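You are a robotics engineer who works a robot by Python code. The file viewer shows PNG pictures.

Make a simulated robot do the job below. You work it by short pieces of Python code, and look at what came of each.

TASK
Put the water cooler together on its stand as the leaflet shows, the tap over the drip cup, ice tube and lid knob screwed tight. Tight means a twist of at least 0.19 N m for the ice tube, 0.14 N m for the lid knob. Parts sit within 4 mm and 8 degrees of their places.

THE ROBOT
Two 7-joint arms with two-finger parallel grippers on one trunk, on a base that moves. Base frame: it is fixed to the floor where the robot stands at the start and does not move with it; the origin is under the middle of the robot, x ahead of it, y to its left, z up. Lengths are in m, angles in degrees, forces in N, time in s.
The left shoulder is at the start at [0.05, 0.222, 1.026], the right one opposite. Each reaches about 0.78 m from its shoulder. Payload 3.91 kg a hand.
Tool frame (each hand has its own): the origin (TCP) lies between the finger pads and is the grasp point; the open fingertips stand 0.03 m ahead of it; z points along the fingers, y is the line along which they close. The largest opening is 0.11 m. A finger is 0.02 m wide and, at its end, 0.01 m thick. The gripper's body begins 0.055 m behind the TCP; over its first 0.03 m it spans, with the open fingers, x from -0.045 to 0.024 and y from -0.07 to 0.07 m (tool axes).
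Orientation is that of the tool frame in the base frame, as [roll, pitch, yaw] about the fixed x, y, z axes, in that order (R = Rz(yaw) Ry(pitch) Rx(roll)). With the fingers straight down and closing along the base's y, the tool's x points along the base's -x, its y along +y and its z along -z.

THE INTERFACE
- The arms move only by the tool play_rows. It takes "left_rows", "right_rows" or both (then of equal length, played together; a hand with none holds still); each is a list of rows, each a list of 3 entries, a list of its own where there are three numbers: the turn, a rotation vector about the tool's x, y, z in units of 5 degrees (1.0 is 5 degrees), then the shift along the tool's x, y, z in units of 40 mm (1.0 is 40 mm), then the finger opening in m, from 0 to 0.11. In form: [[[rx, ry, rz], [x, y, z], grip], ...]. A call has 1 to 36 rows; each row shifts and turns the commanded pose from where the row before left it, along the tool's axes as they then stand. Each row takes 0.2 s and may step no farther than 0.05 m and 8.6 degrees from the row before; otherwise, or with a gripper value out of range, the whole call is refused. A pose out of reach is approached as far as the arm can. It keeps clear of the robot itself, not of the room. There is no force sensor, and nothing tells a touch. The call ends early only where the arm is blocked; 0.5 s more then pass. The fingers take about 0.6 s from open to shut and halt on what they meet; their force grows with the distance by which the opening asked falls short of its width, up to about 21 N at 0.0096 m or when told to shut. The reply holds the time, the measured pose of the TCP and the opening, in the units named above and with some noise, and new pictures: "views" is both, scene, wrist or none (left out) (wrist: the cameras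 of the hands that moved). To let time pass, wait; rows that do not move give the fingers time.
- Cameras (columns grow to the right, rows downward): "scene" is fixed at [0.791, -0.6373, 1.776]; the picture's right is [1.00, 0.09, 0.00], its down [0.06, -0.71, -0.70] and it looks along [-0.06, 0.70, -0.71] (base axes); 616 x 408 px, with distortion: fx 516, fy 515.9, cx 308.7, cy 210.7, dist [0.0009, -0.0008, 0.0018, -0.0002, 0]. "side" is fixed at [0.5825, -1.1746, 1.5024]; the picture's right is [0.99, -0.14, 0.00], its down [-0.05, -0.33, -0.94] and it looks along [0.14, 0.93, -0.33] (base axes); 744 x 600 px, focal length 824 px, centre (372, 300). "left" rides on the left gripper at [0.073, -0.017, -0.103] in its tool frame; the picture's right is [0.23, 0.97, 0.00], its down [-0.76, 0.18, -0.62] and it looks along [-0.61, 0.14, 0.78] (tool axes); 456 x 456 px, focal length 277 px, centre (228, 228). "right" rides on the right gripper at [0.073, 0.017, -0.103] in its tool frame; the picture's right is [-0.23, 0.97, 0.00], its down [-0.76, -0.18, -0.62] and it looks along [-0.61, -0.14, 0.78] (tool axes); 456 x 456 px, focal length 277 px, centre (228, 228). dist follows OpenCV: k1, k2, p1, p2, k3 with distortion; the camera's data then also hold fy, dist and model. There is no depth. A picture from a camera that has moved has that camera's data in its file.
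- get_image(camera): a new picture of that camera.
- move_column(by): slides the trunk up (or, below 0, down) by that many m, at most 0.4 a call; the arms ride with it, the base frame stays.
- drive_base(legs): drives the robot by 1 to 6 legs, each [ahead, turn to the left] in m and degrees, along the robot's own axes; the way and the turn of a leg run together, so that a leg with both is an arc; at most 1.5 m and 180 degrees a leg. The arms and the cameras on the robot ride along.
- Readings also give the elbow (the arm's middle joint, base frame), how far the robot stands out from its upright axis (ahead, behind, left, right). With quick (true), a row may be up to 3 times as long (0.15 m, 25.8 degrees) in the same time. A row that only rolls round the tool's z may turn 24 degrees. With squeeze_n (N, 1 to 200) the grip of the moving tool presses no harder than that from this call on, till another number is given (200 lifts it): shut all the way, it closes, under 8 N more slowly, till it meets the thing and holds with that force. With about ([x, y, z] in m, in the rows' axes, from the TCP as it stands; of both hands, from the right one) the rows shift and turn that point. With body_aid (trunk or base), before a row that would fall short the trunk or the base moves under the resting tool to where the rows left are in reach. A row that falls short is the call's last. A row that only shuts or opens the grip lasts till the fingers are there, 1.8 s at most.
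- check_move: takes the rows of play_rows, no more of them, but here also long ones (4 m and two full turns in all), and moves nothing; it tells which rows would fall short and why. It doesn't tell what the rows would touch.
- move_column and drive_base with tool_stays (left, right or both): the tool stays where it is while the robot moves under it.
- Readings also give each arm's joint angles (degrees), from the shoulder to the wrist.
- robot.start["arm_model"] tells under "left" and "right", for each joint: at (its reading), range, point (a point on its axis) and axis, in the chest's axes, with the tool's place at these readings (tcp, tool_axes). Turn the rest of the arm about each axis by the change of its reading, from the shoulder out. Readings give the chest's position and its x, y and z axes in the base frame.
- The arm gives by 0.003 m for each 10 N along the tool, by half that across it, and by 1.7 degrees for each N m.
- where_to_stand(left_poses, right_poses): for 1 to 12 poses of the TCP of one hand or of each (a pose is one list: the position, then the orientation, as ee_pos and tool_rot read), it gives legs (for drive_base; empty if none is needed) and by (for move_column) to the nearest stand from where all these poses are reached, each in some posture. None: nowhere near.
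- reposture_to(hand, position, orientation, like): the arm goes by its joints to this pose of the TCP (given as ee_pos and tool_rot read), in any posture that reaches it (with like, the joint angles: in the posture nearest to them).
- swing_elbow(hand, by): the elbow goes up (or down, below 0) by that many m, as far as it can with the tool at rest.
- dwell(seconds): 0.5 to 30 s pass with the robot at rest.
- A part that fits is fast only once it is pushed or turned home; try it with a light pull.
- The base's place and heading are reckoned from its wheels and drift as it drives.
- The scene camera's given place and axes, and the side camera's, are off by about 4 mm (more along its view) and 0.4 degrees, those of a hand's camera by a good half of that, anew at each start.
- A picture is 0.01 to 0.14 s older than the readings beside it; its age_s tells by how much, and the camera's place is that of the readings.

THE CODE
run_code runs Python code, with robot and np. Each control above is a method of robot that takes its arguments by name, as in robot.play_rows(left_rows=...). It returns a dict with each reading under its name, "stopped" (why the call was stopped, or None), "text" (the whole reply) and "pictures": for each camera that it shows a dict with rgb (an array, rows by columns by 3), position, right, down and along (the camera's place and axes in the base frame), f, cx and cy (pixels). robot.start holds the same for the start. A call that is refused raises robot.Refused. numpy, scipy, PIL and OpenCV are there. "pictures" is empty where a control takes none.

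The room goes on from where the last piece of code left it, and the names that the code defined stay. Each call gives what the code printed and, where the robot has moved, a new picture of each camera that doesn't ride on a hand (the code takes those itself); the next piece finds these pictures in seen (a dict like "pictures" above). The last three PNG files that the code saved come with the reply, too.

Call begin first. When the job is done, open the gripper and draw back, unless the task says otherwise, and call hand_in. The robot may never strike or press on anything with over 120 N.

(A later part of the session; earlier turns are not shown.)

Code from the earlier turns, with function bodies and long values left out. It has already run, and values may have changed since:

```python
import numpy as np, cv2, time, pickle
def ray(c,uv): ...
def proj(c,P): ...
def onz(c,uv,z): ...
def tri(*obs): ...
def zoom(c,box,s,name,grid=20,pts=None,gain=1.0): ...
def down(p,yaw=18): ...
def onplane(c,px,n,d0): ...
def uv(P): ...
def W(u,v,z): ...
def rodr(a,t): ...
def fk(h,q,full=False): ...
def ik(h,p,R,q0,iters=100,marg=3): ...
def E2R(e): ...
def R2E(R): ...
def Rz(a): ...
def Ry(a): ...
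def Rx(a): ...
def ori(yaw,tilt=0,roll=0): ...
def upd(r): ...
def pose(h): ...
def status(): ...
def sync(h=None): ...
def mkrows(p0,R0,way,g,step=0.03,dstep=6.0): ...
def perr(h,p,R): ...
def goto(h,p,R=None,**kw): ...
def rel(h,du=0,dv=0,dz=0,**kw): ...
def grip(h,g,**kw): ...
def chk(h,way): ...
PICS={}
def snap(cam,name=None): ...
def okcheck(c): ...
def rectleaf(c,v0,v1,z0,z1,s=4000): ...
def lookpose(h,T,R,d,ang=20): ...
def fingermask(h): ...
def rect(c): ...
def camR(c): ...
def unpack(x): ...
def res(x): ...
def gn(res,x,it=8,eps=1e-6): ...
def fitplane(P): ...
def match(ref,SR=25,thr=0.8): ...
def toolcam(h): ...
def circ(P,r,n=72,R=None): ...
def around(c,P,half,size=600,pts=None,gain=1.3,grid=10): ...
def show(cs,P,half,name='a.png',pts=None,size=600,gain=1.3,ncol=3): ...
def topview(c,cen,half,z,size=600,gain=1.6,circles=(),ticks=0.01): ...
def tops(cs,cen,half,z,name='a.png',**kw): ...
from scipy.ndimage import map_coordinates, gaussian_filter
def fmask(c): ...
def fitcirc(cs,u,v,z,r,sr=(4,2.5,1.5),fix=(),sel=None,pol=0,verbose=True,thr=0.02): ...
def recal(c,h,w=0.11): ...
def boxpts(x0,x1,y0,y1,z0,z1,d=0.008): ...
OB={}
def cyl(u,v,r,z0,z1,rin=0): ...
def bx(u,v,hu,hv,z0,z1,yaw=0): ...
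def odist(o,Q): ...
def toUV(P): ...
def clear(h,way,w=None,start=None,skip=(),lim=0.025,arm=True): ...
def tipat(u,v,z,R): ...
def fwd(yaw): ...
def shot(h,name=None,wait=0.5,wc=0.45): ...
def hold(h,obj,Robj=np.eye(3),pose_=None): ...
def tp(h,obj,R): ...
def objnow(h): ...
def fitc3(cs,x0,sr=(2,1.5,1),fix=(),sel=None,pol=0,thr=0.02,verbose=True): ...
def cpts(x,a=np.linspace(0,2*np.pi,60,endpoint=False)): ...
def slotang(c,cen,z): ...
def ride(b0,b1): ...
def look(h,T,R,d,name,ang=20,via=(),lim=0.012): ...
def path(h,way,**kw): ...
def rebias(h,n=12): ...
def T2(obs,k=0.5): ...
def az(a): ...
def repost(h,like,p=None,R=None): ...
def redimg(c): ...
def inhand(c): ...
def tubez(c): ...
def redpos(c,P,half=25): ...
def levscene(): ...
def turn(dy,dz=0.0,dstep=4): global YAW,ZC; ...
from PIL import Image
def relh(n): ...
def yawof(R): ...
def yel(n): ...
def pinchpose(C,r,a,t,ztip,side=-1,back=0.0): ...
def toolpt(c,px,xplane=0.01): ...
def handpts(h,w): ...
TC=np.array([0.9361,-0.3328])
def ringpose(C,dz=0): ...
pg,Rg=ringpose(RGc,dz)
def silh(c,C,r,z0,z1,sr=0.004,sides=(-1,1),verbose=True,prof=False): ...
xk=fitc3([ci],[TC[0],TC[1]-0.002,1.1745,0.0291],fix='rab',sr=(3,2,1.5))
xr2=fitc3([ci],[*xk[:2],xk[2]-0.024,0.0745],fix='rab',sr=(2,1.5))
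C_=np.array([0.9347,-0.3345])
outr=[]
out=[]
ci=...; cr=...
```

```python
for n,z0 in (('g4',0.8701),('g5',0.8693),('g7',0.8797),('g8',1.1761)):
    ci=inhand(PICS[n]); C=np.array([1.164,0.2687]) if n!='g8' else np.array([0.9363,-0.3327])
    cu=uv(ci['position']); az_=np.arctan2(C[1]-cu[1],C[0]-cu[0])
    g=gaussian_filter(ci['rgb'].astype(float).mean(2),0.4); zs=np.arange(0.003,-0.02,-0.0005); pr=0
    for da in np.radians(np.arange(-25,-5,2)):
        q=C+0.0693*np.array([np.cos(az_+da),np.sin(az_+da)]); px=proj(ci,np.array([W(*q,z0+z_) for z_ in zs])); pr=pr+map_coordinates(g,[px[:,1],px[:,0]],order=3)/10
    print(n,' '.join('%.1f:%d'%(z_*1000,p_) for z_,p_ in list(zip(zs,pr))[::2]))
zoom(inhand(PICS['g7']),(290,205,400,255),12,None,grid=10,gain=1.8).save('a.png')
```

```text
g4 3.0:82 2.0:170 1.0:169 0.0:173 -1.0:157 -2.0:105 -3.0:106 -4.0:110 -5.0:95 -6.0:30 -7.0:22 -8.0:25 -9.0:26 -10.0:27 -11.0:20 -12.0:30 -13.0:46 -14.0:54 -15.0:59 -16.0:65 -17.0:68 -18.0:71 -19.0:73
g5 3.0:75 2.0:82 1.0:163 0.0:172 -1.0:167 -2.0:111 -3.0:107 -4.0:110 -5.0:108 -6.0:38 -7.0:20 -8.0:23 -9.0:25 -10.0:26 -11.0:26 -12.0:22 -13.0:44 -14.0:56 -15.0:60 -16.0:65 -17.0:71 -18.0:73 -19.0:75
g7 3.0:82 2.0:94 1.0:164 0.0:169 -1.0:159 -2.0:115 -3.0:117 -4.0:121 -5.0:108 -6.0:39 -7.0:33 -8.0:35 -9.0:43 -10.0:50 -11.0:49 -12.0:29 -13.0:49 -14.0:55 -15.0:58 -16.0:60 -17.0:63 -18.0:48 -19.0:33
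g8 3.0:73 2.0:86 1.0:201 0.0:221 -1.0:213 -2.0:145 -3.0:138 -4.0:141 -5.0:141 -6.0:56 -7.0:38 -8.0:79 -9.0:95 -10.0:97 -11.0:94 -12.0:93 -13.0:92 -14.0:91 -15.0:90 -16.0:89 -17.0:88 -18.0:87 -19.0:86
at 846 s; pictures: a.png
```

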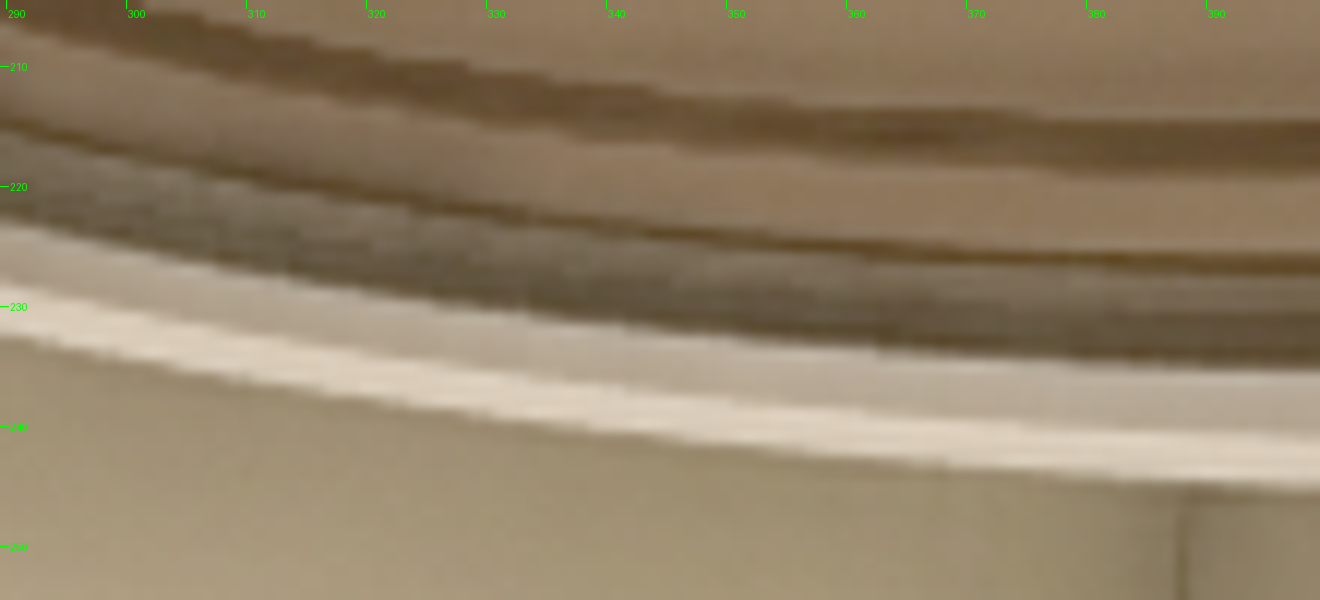

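```python
c=out[-1]
for x0 in ([*C_,1.157,0.0803,0,0.03],[*C_,1.158,0.0803,0.01,0.045]):
    xo=fitc3([c],x0,fix='ruv',sr=(4,2,1.5))
zoom(c,(196,100,456,290),5.5,None,grid=20,pts=proj(c,cpts(xo)),gain=1.6).save('a.png')
show([outr[-1]],W(*TC,1.155),0.095,size=1200,name='b.png',gain=1.0)
```

```text
circle uvzr [ 0.9347 -0.3345  1.1562  0.0803] tilt deg [-0.3  2.5] n [45] mad 0.17
circle uvzr [ 0.9347 -0.3345  1.1562  0.0803] tilt deg [-0.3  2.5] n [45] mad 0.17
at 846 s; pictures: a.png, b.png
```

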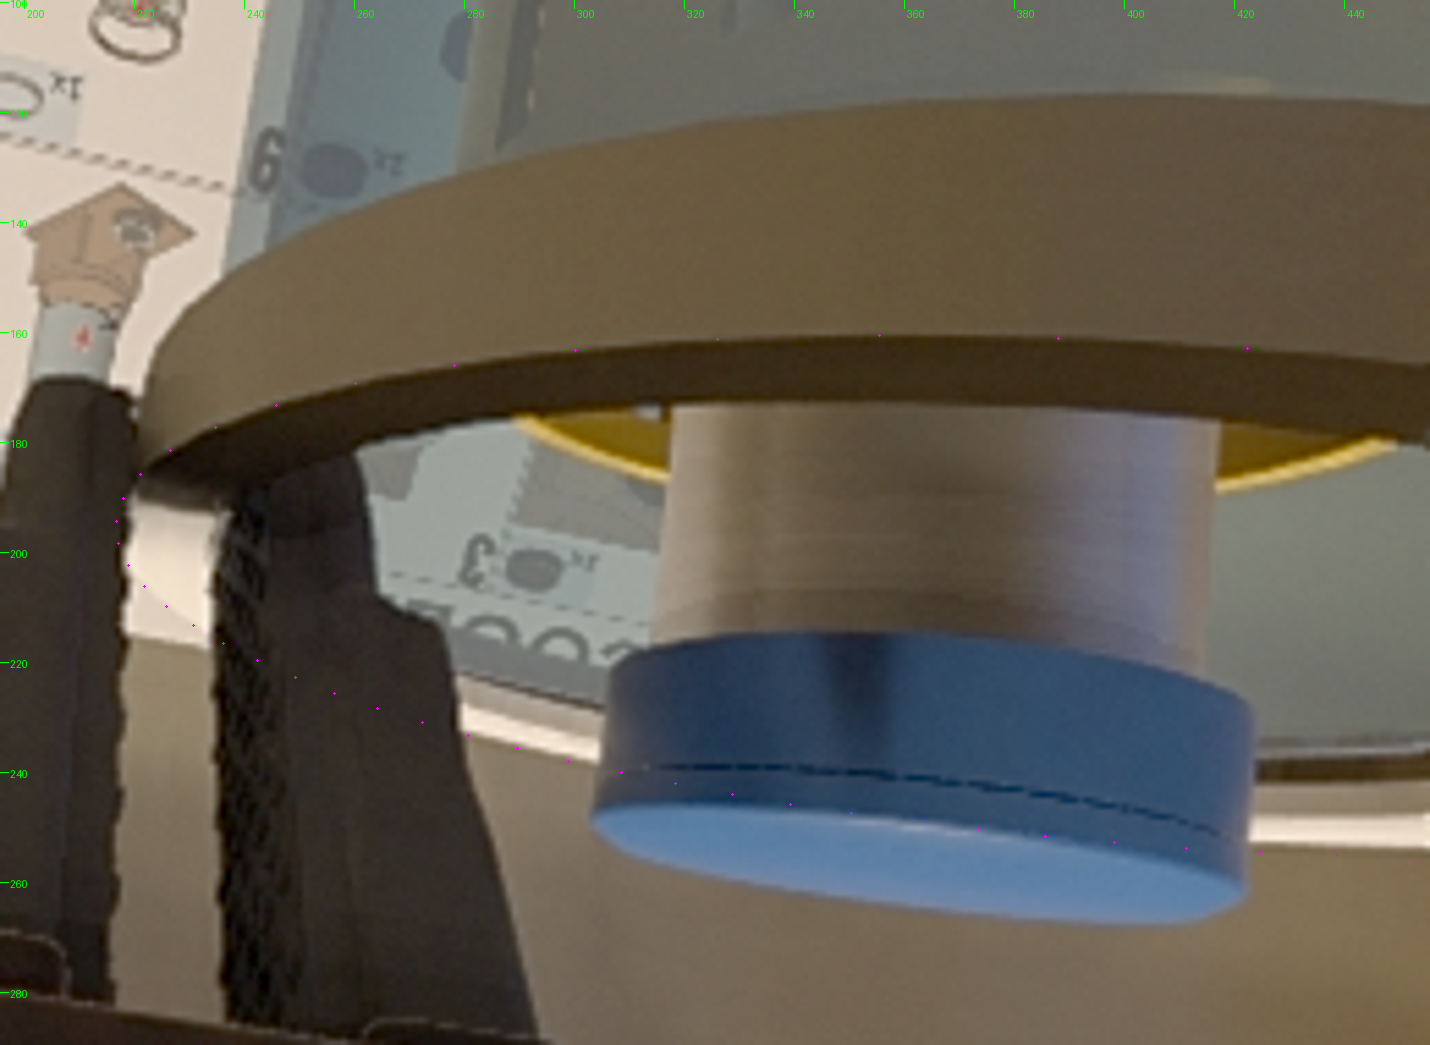

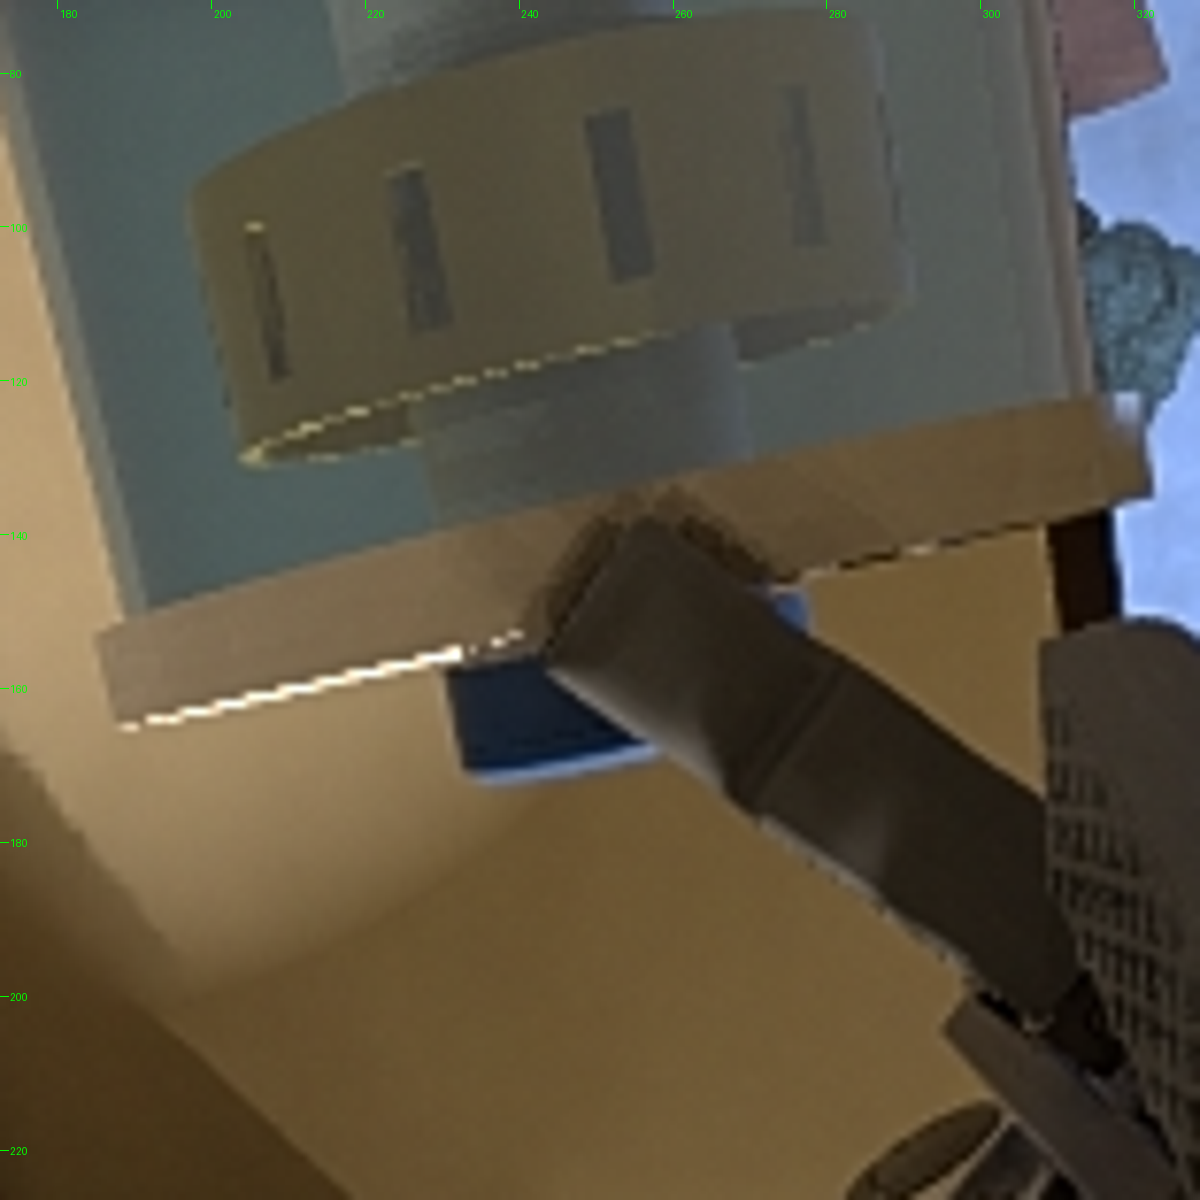

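```python
out=[]
for dv in (0.0008,0.0016):
    path('left',[tp('left',W(C_[0],C_[1]+dv,1.1555),Rg)],step=0.003,verbose=False)
    c=shot('left','g9'); ci=inhand(c); out.append(ci); print(dv,c['dev'],c['rdev'].round(2))
    xo=fitc3([ci],[C_[0],C_[1]+dv,1.157,0.0803,0,0.02],fix='ruv',sr=(5,2,1.5))
    silh(ci,C_,0.0745,1.12,1.135,sides=(-1,)); silh(ci,C_,0.0803,1.146,1.153,sides=(-1,)); silh(ci,C_,0.0291,1.162,1.171)
Image.fromarray(np.hstack([np.array(zoom(o,(176,60,456,290),3,None,grid=20,gain=1.4)) for o in out])).save('a.png')
```

```text
0.0008 [-0.5  0.5 -0. ] [-0.22 -0.5  -0.19]
circle uvzr [ 0.9347 -0.3337  1.1586  0.0803] tilt deg [-0.3  2.4] n [47] mad 0.11
across [-0.56  0.83] edges mm [1.3] mean 1.3
across [-0.56  0.83] edges mm [2.] mean 2.0
across [-0.56  0.83] edges mm [ 1.6 -0. ] mean 0.8
0.0016 [0.4 0.2 0. ] [-0.24 -0.5  -0.25]
circle uvzr [ 0.9347 -0.3329  1.1585  0.0803] tilt deg [-0.4  2.4] n [51] mad 0.16
across [-0.55  0.83] edges mm [1.1] mean 1.1
across [-0.55  0.83] edges mm [2.9] mean 2.9
across [-0.55  0.83] edges mm [ 1.4 -0. ] mean 0.7
at 847 s; pictures: scene, side, a.png
```

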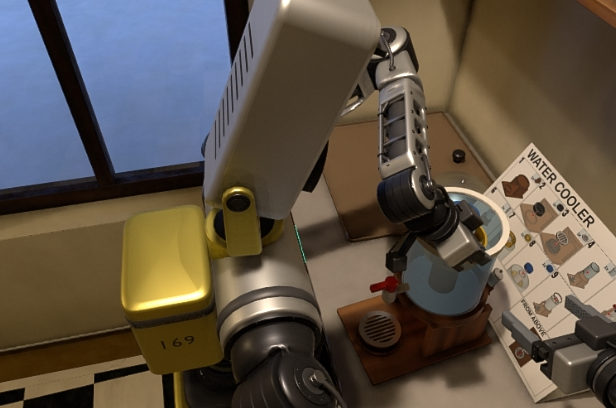

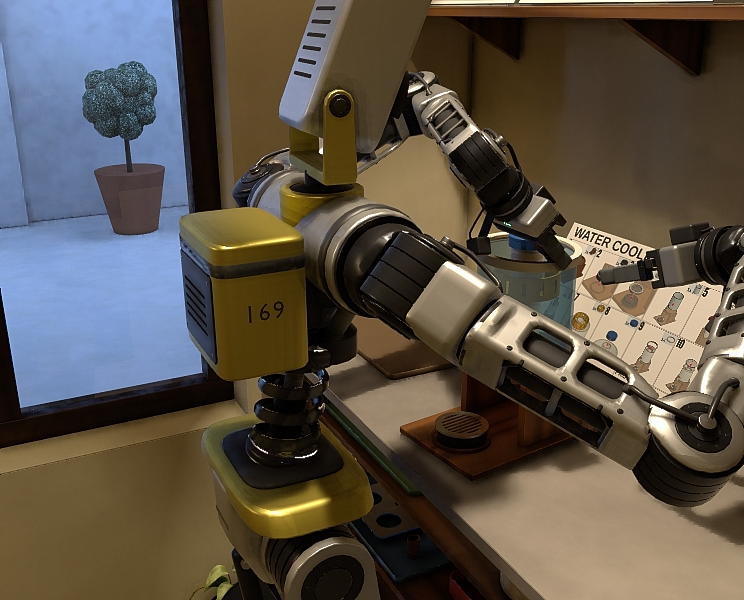

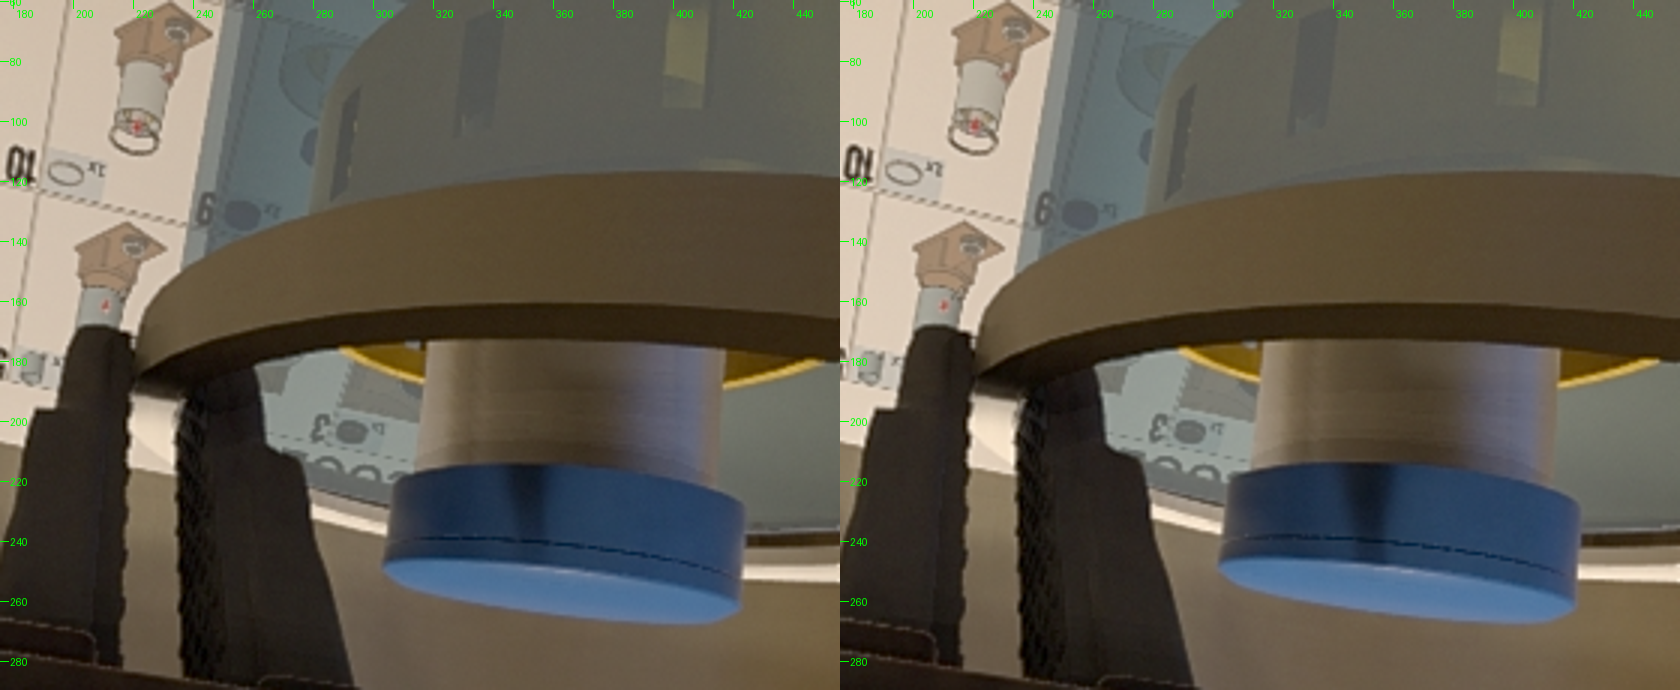

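```python
grip('left',0.02)
c=shot('left','g10'); ci=inhand(c); print(c['dev'],c['rdev'].round(2))
xo=fitc3([ci],[C_[0],C_[1]+0.0016,1.155,0.0803,0,0.0],fix='ruv',sr=(5,2,1.5))
cr=shot('right','r39')
zoom(ci,(196,100,456,290),4,None,grid=20,pts=proj(ci,cpts(xo)),gain=1.6).save('a.png')
show([cr],W(*TC,1.155),0.095,size=1000,name='b.png',gain=1.0)
```

```text
left width 0.0204
[ 0.4  1.9 -0.3] [-0.26  0.02 -0.21]
circle uvzr [ 0.9347 -0.3329  1.156   0.0803] tilt deg [-0.3  0.4] n [63] mad 0.29
at 849 s; pictures: scene, side, a.png, b.png
```

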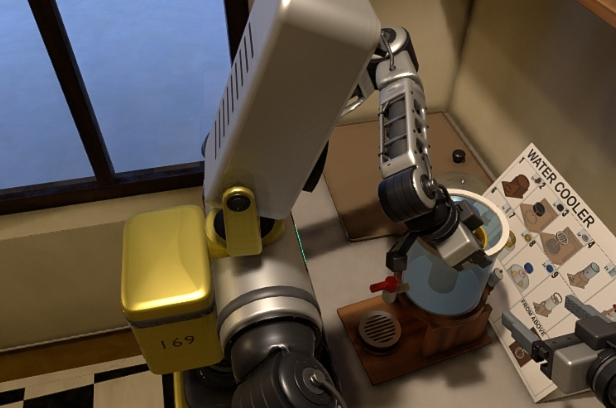

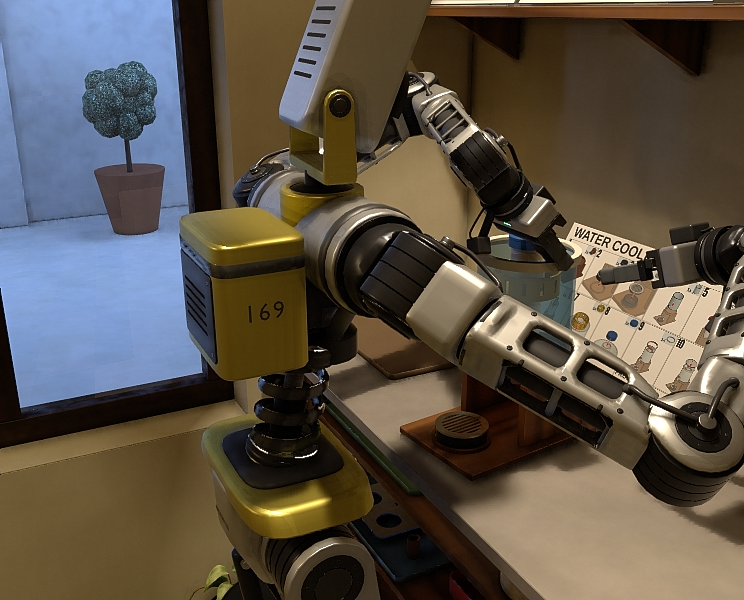

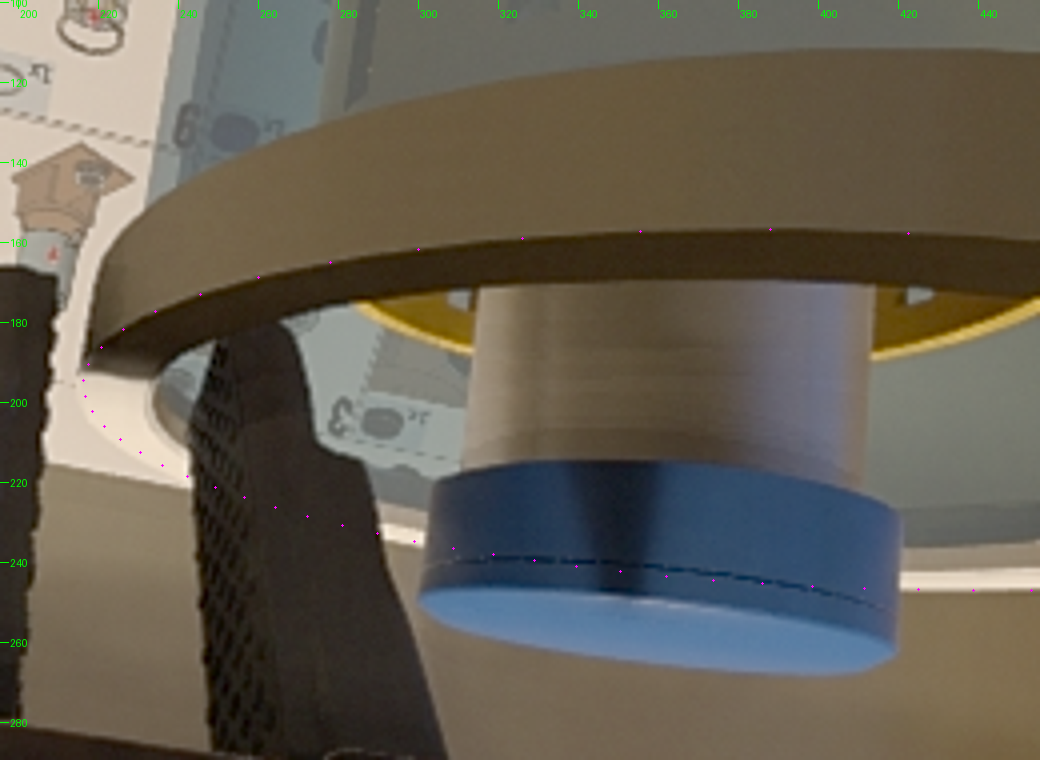

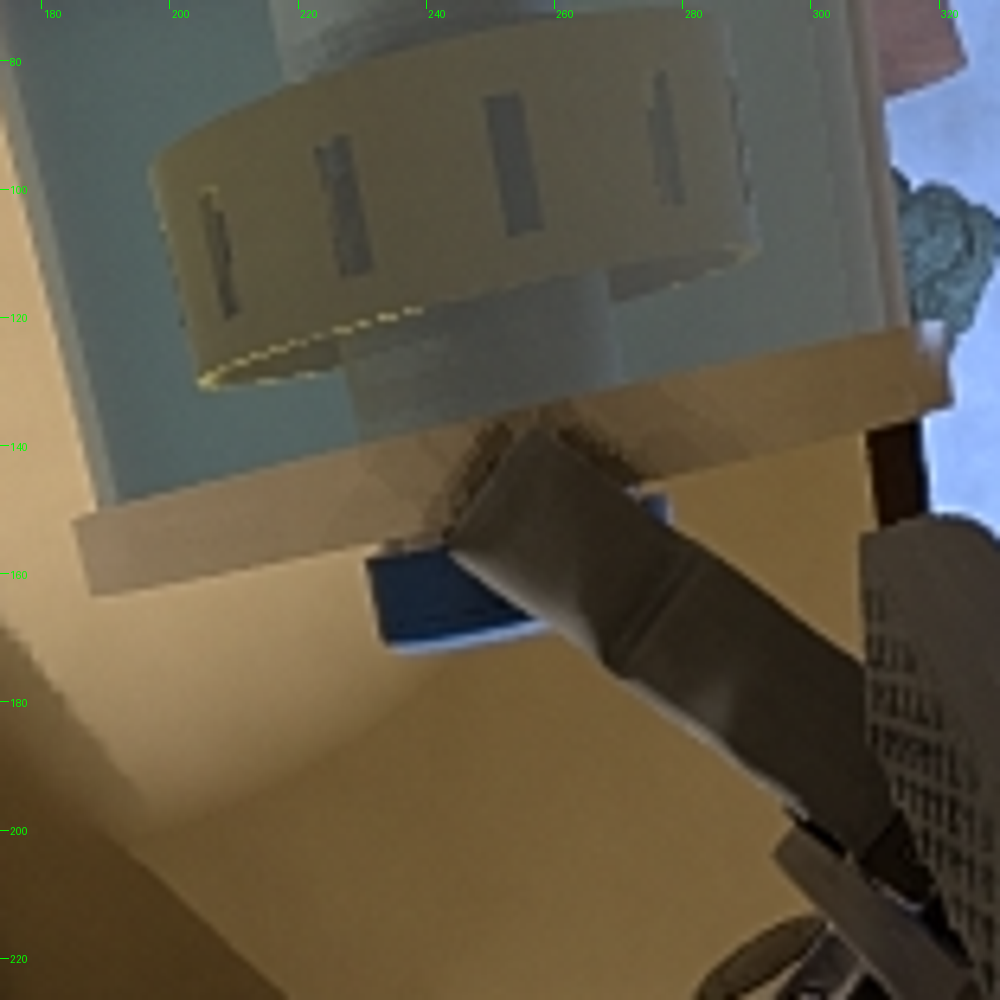

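```python
rel('left',-0.005,0,0.05)
grip('left',0.10)
OB['ring']=cyl(*TC,0.0803,1.141,1.1555,0.0693)
way=[(W(0.93,-0.36,1.255),ori(-30,15)),(W(0.94,-0.315,1.265),ori(-83,0))]
clear('left',way); path('left',way)
c=shot('left','g11'); print(c['dev'],c['rdev'].round(2))
xo=fitc3([c],[*TC,1.155,0.0803],fix='r',sr=(3,2,1.5)); xi=fitc3([c],[*xo[:3],0.0693],fix='r',sr=(2,1.5)); xk=fitc3([c],[*TC,1.1735,0.0291],fix='rab',sr=(3,2,1.5))
show([c],W(*TC,1.155),0.10,size=1000,pts=np.vstack([cpts(xo),cpts(xi),cpts(xk)]))
```

```text
left at [ 0.9168 -0.4065  1.2209] err mm [ 0.6  1.3 -1.7] deg [-0.3  0.1 -0.3] w 0.0204 q [119  12 -87 118  78 -96 105]
left width 0.1004
clear mm: {'bcap-fing': 23}
left at [ 0.94   -0.3146  1.2637] err mm [-0.   0.4 -1.3] deg [-0.3 -0.3 -0.4] w 0.1004 q [ 120   25  -86   91  118 -105  -13]
[-0.2  1.  -1.4] [-0.33 -0.29 -0.27]
circle uvzr [ 0.9361 -0.3332  1.1552  0.0803] tilt deg [-0.1 -0.3] n [144] mad 0.13
circle uvzr [ 0.9361 -0.3329  1.1551  0.0693] tilt deg [0.1 0.2] n [138] mad 0.12
circle uvzr [ 0.9359 -0.3343  1.1738  0.0291] tilt deg [0. 0.] n [154] mad 0.13
at 855 s; pictures: scene, side, a.png
```

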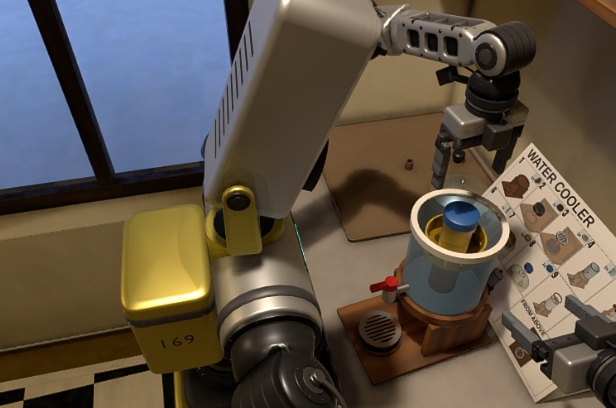

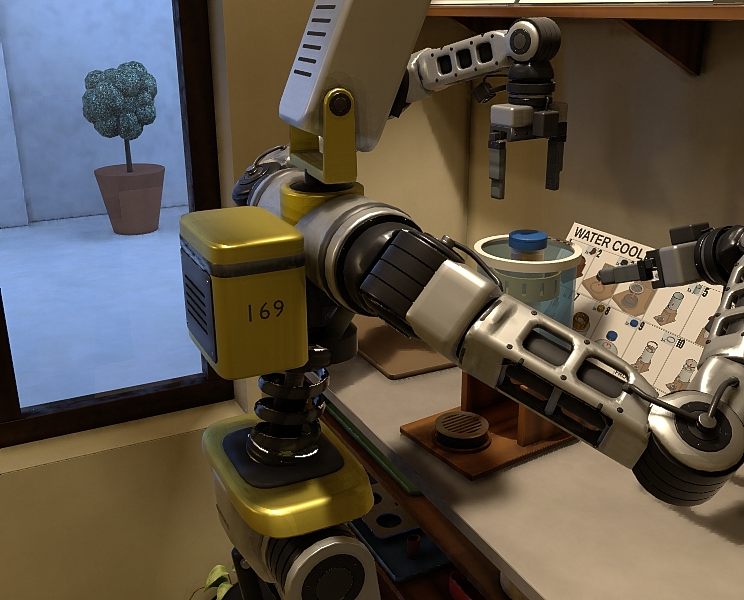

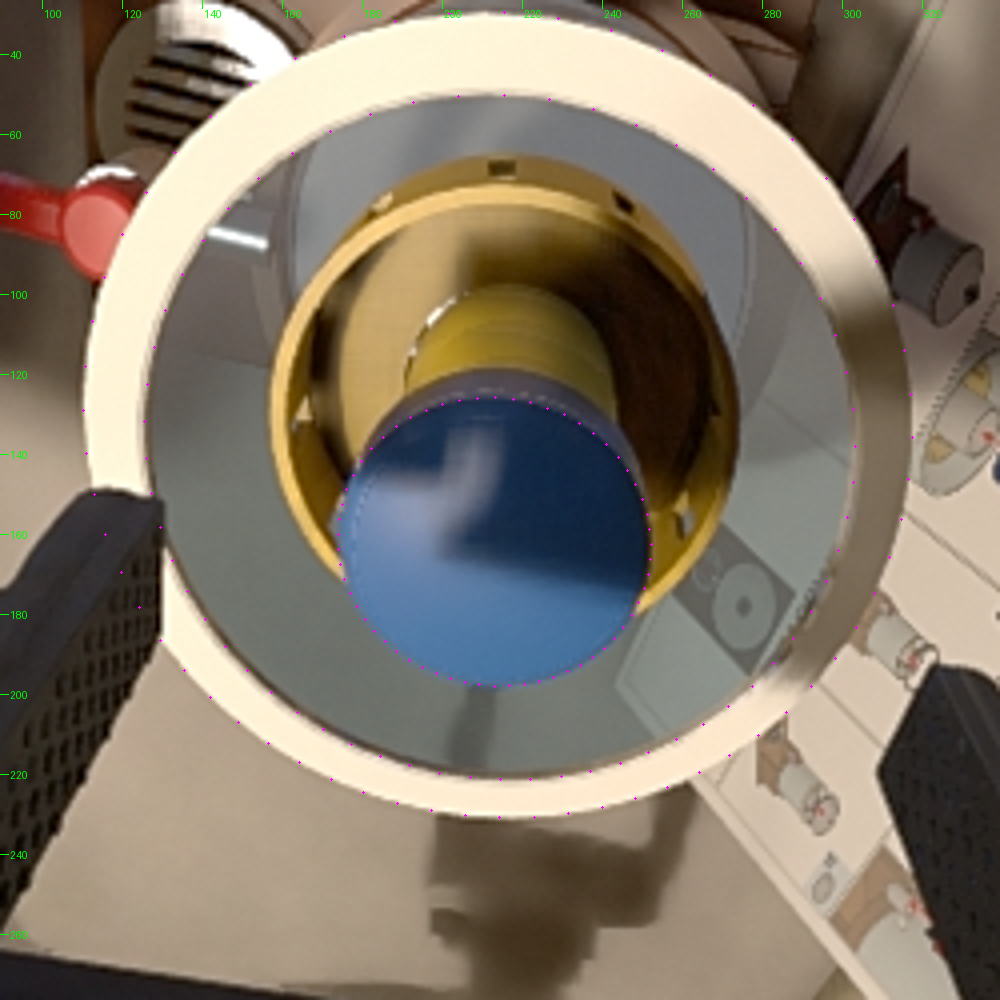

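```python
RGT=np.array([0.9361,-0.3330])
cs=['g2','g3']
xl=fitc3(cs,[1.16,0.016,0.862,0.077],fix='ab',sr=(6,3,2,1.5),sel=(-0.3,1))
L=W(xl[0],xl[1],0.895)
show(cs,W(*xl[:3]),0.10,size=800,pts=cpts(xl),name='b.png')
show(cs,L,0.02,size=700,pts=np.array([W(xl[0],xl[1],z) for z in np.arange(0.88,0.911,0.005)]))
```

```text
circle uvzr [1.1636 0.0178 0.8628 0.0789] tilt deg [0. 0.] n [90, 51] mad 0.13
at 855 s; pictures: b.png, a.png
```

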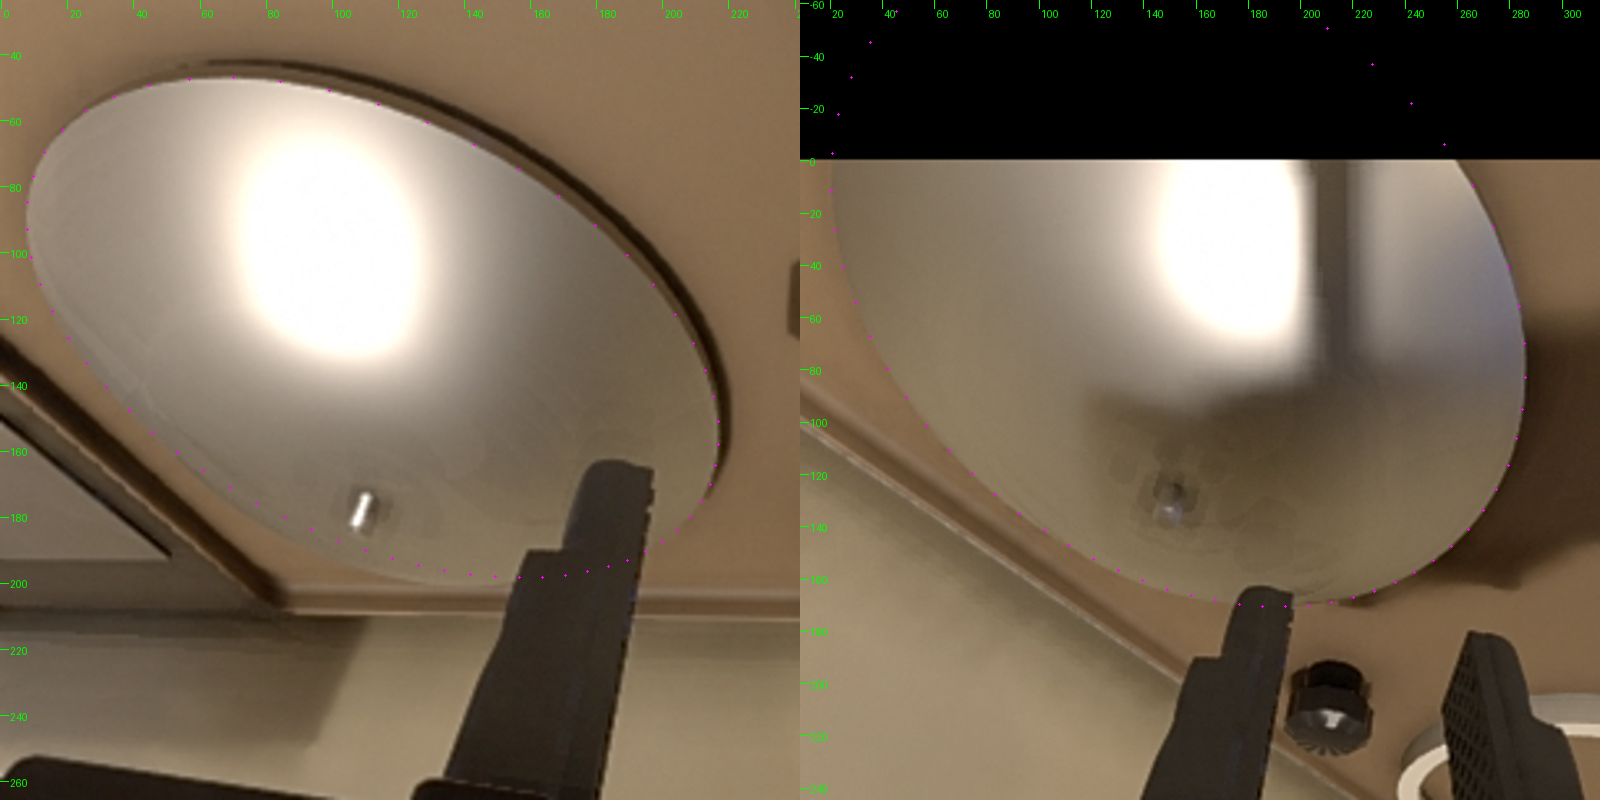

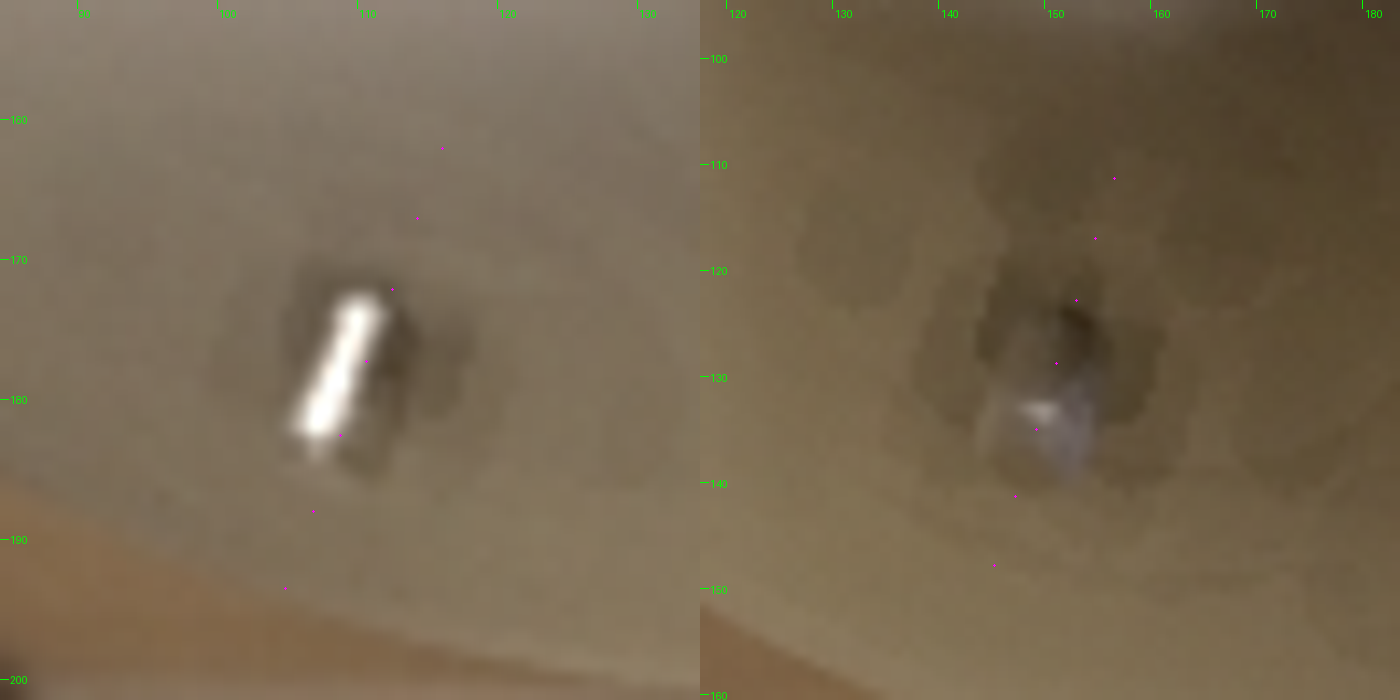

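```python
LD=np.array([1.1636,0.0178])
OB['lid']=cyl(*LD,0.079,0.85,0.868,0); OB['lid2']=cyl(*LD,0.065,0.85,0.882,0); OB['lid3']=cyl(*LD,0.045,0.85,0.893,0); OB['stud']=cyl(*LD,0.003,0.85,0.903,0)
way=[(W(0.94,-0.22,1.25),ori(-70,0)),(W(0.95,-0.08,1.19),ori(-40,0)),(W(1.0,0.03,1.05),ori(0,10))]
clear('left',way); path('left',way)
r=upd(robot.move_column(by=-0.125,tool_stays='both')); print(r['stopped'])
rebias('left',8)
grip('left',0.06)
L=W(*LD,0.885)
look('left',L,ori(5,52),0.22,'d1',ang=24)
show(['d1'],L,0.095,size=1100,pts=np.array([W(*LD,z) for z in np.arange(0.88,0.911,0.005)]))
show(['d1'],W(*LD,0.897),0.015,size=700,pts=np.array([W(*LD,z) for z in np.arange(0.88,0.911,0.005)]),name='b.png')
```

```text
clear mm: {}
left at [1.     0.0326 1.0488] err mm [ 0.   2.6 -1.2] deg [ 0.1 -0.1  0.1] w 0.1004 q [ 106   74 -108   95   90  -78   21]
None
rebias left 8 [-0.12  0.88 -0.57 -0.21 -0.22 -0.19] sd [0.49 0.8  0.8  0.14 0.23 0.14]
left width 0.0601
clear mm: {'lid2-fing': 25}
left at [1.0755 0.0296 0.9317] err mm [ 0.4  2.4 -0.6] deg [ 0.1 -0.1  0.3] w 0.0601 q [  93   79 -105  106   46  -39   56]
at 866 s; pictures: scene, side, a.png, b.png
```

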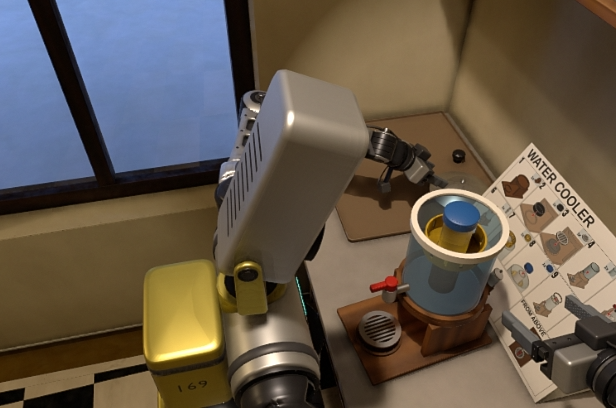

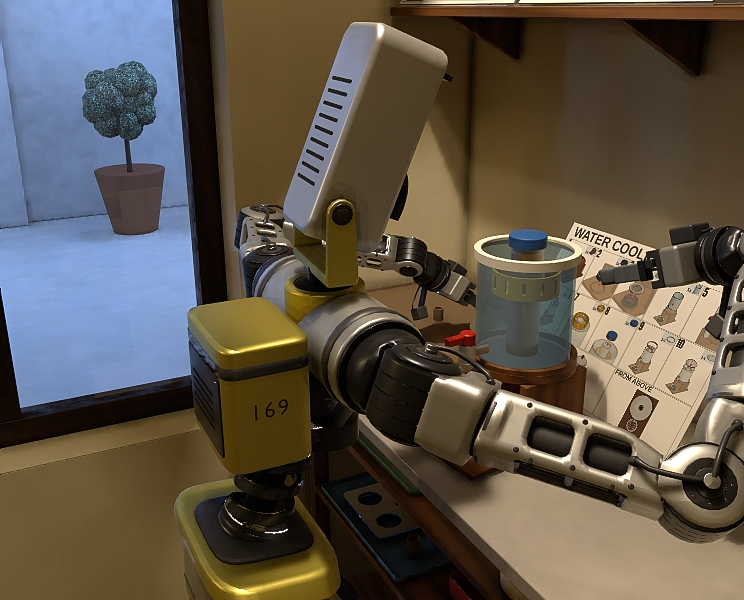

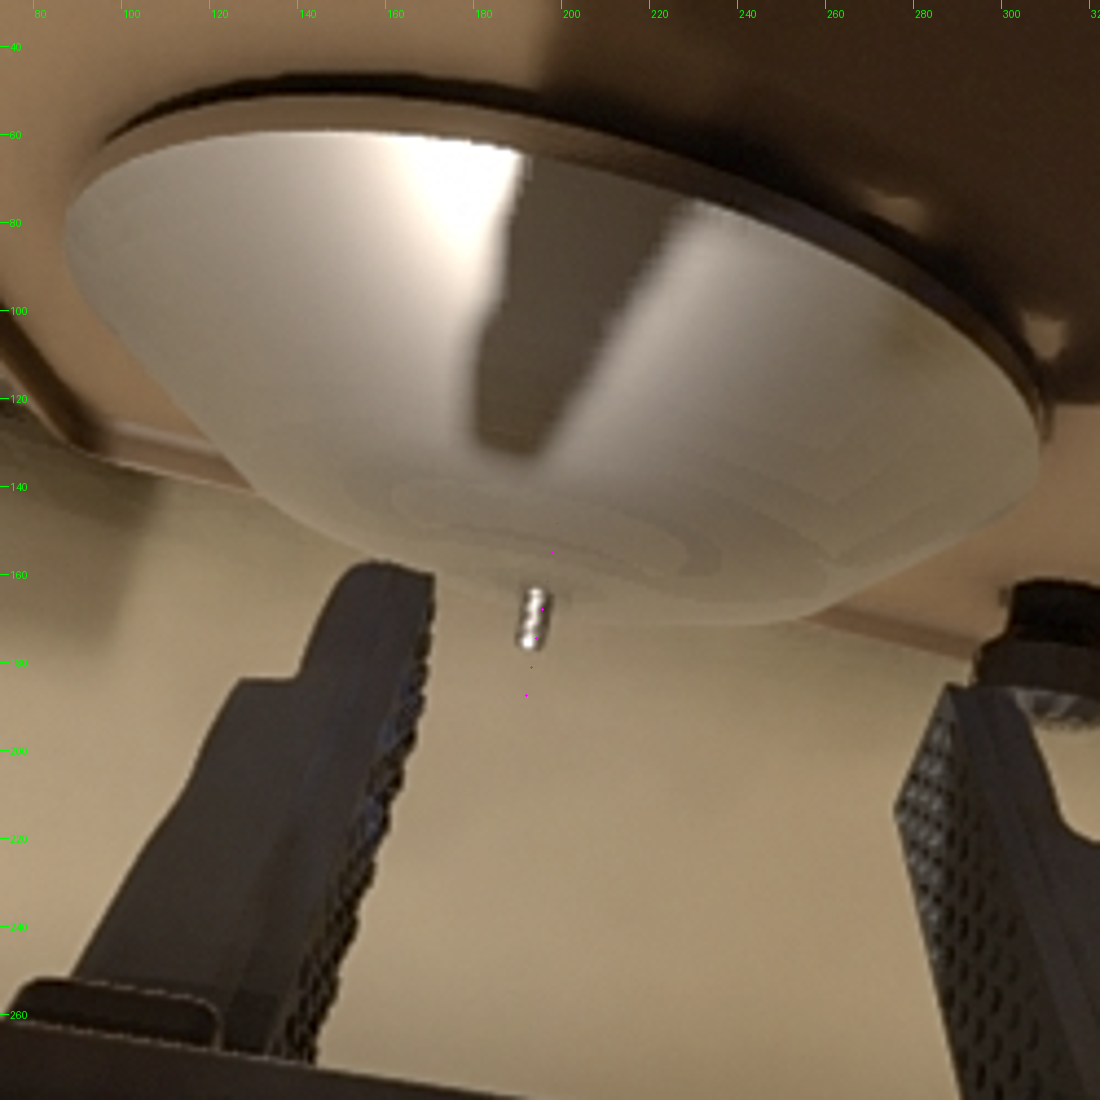

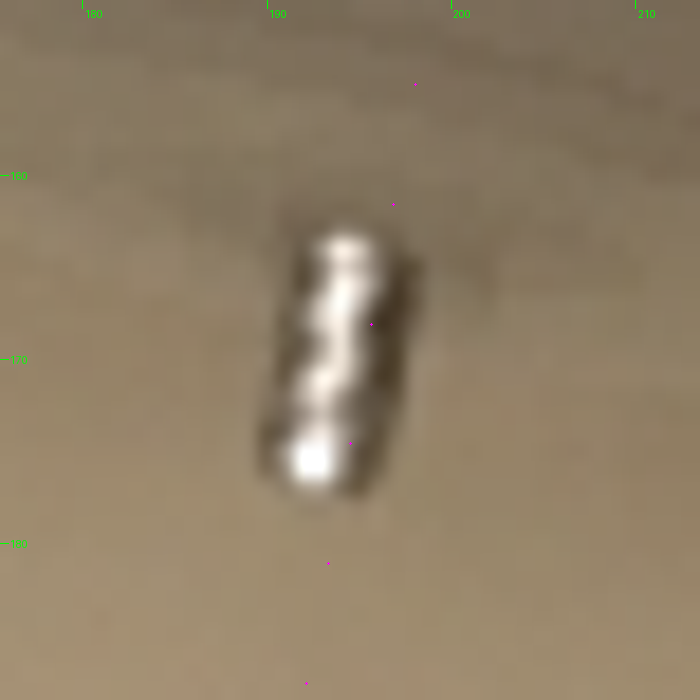

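```python
LD=np.array([1.1637,0.0172])
Rl=ori(18,9)
def lidpose(C,ztip): 
    tip=W(*C,ztip)+0.002*az(18) if False else W(C[0]+0.002*np.cos(np.radians(18)),C[1]+0.002*np.sin(np.radians(18)),ztip)
    return tip-0.03*Rl[:,2],Rl
grip('left',0.03)
way=[(W(1.09,0.02,0.975),ori(10,30)),lidpose(LD,0.93),lidpose(LD,0.912)]
clear('left',way); print(chk('left',way)['text']); path('left',way)
c=shot('left','d2'); ci=inhand(c); print(c['dev'],c['rdev'].round(2))
xl=fitc3([ci],[*LD,0.863-c['dev'][2]/1000,0.0789],fix='abr',sr=(4,2,1.5),sel=(-0.5,1))
show([ci],W(*LD,0.88),0.10,size=1000,pts=np.vstack([cpts(xl),[W(*xl[:2],xl[2]+z) for z in (0.0287,0.0394)]]))
```

```text
left width 0.03
clear mm: {'stud-fing': 14, 'lid3-fing': 17}
7 every row is in reach
every row is in reach
left at [1.1609 0.0175 0.9413] err mm [-0.2  1.1 -0.3] deg [ 0.1 -0.2 -0. ] w 0.03 q [  96   36 -102   36   97  -81   19]
[-0.3  1.2 -0.4] [ 0.26 -0.26 -0.04]
circle uvzr [1.1651 0.0154 0.863  0.0789] tilt deg [0. 0.] n [82] mad 0.12
at 870 s; pictures: scene, side, a.png
```

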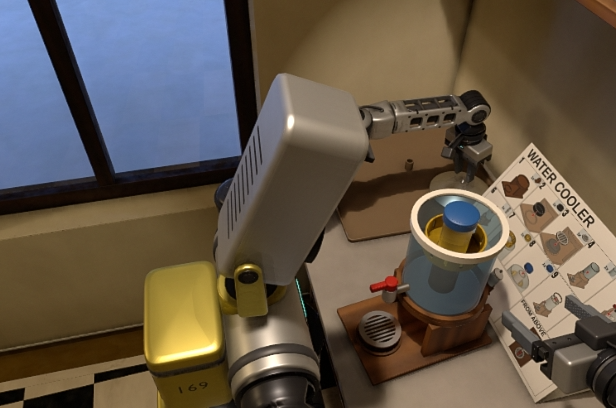

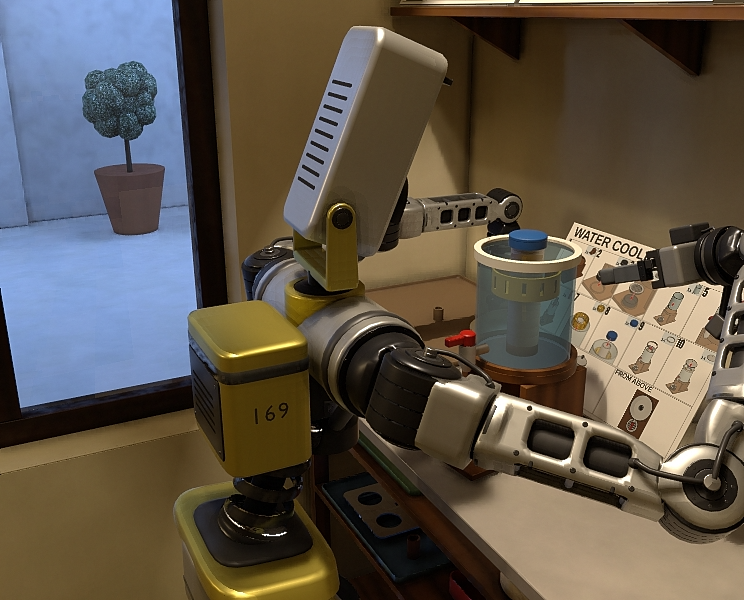

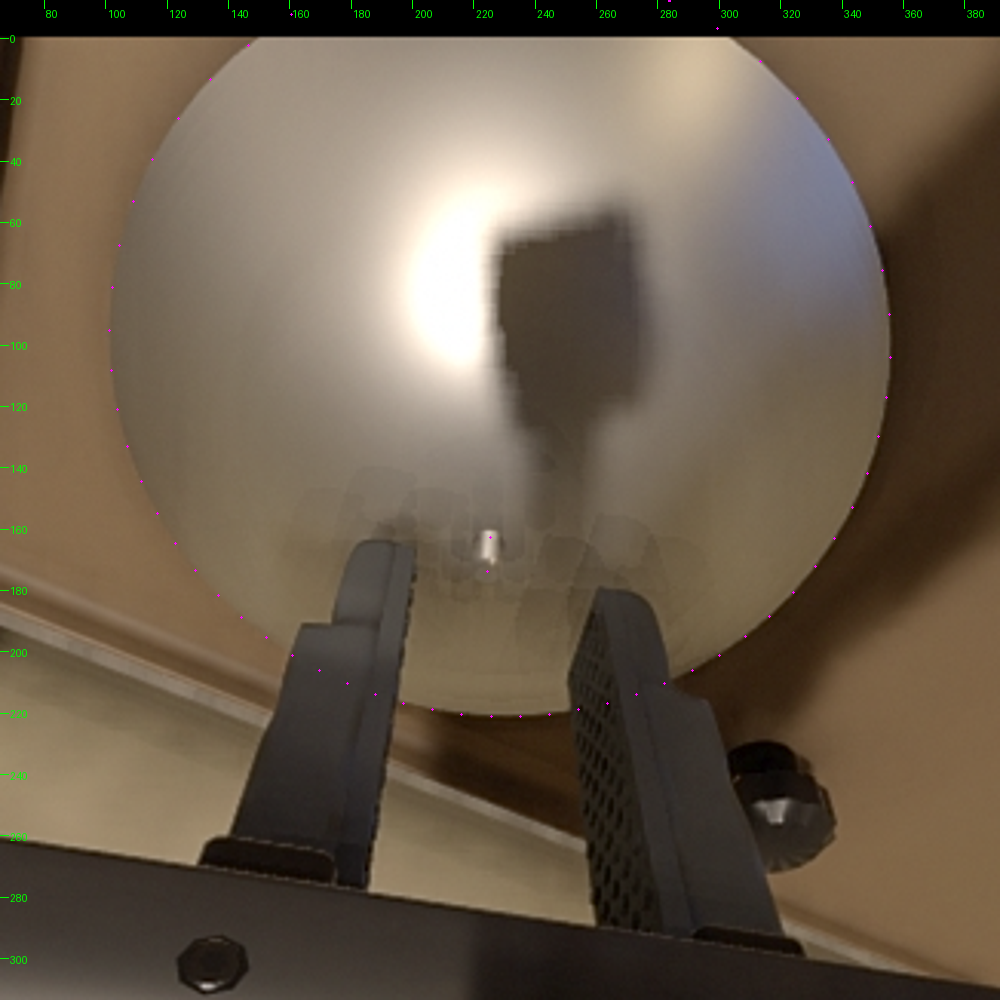

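```python
LDc=xl[:2].copy()
path('left',[lidpose(LDc,0.898)],step=0.005,verbose=False)
c=shot('left','d3'); print(c['dev']); xl=fitc3([inhand(c)],[*LDc,0.863,0.0789],fix='abr',sr=(3,2,1.5),sel=(-0.5,1))
dz=xl[2]-0.863
path('left',[lidpose(xl[:2],0.8935+dz)],step=0.003,verbose=False); LDc=xl[:2].copy()
c=shot('left','d4'); print(c['dev']); xl=fitc3([inhand(c)],[*LDc,0.863+dz,0.0789],fix='abr',sr=(3,2,1.5),sel=(-0.5,1))
grip('left',0.0,squeeze_n=200)
c=shot('left','d5'); print(c['dev']); xl=fitc3([inhand(c)],[*xl[:3],0.0789],fix='r',sr=(3,2,1.5))
rel('left',0,0,0.006)
c=shot('left','d6',wait=1.0); print(c['dev'],c['w']); xl=fitc3([inhand(c)],[*(xl[:3]+[0,0,0.006]),0.0789],fix='r',sr=(4,2,1.5))
ims=[np.array(Image.fromarray(PICS[n]['rgb'][0:290,70:390]).resize((640,580),Image.LANCZOS)) for n in ('d4','d5','d6')]
Image.fromarray(np.hstack(ims)).save('a.png')
```

```text
[ 0.9  2.8 -0.2]
circle uvzr [1.1648 0.0145 0.8625 0.0789] tilt deg [0. 0.] n [83] mad 0.13
[ 0.1  2.6 -0.2]
circle uvzr [1.1655 0.0147 0.8616 0.0789] tilt deg [0. 0.] n [86] mad 0.12
left width 0.0052
[ 0.   2.2 -0.3]
circle uvzr [1.1656 0.0148 0.8616 0.0789] tilt deg [-0.1 -0.2] n [105] mad 0.11
left at [1.1614 0.017  0.9269] err mm [-0.8  3.3 -1.7] deg [0.2 0.2 0.2] w 0.0052 q [  95   35 -102   35   96  -80   18]
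[-0.3  3.1 -1.1] 0.0052
circle uvzr [1.1656 0.0148 0.8676 0.0789] tilt deg [ 0.1 -0.1] n [105] mad 0.11
at 876 s; pictures: scene, side, a.png
```

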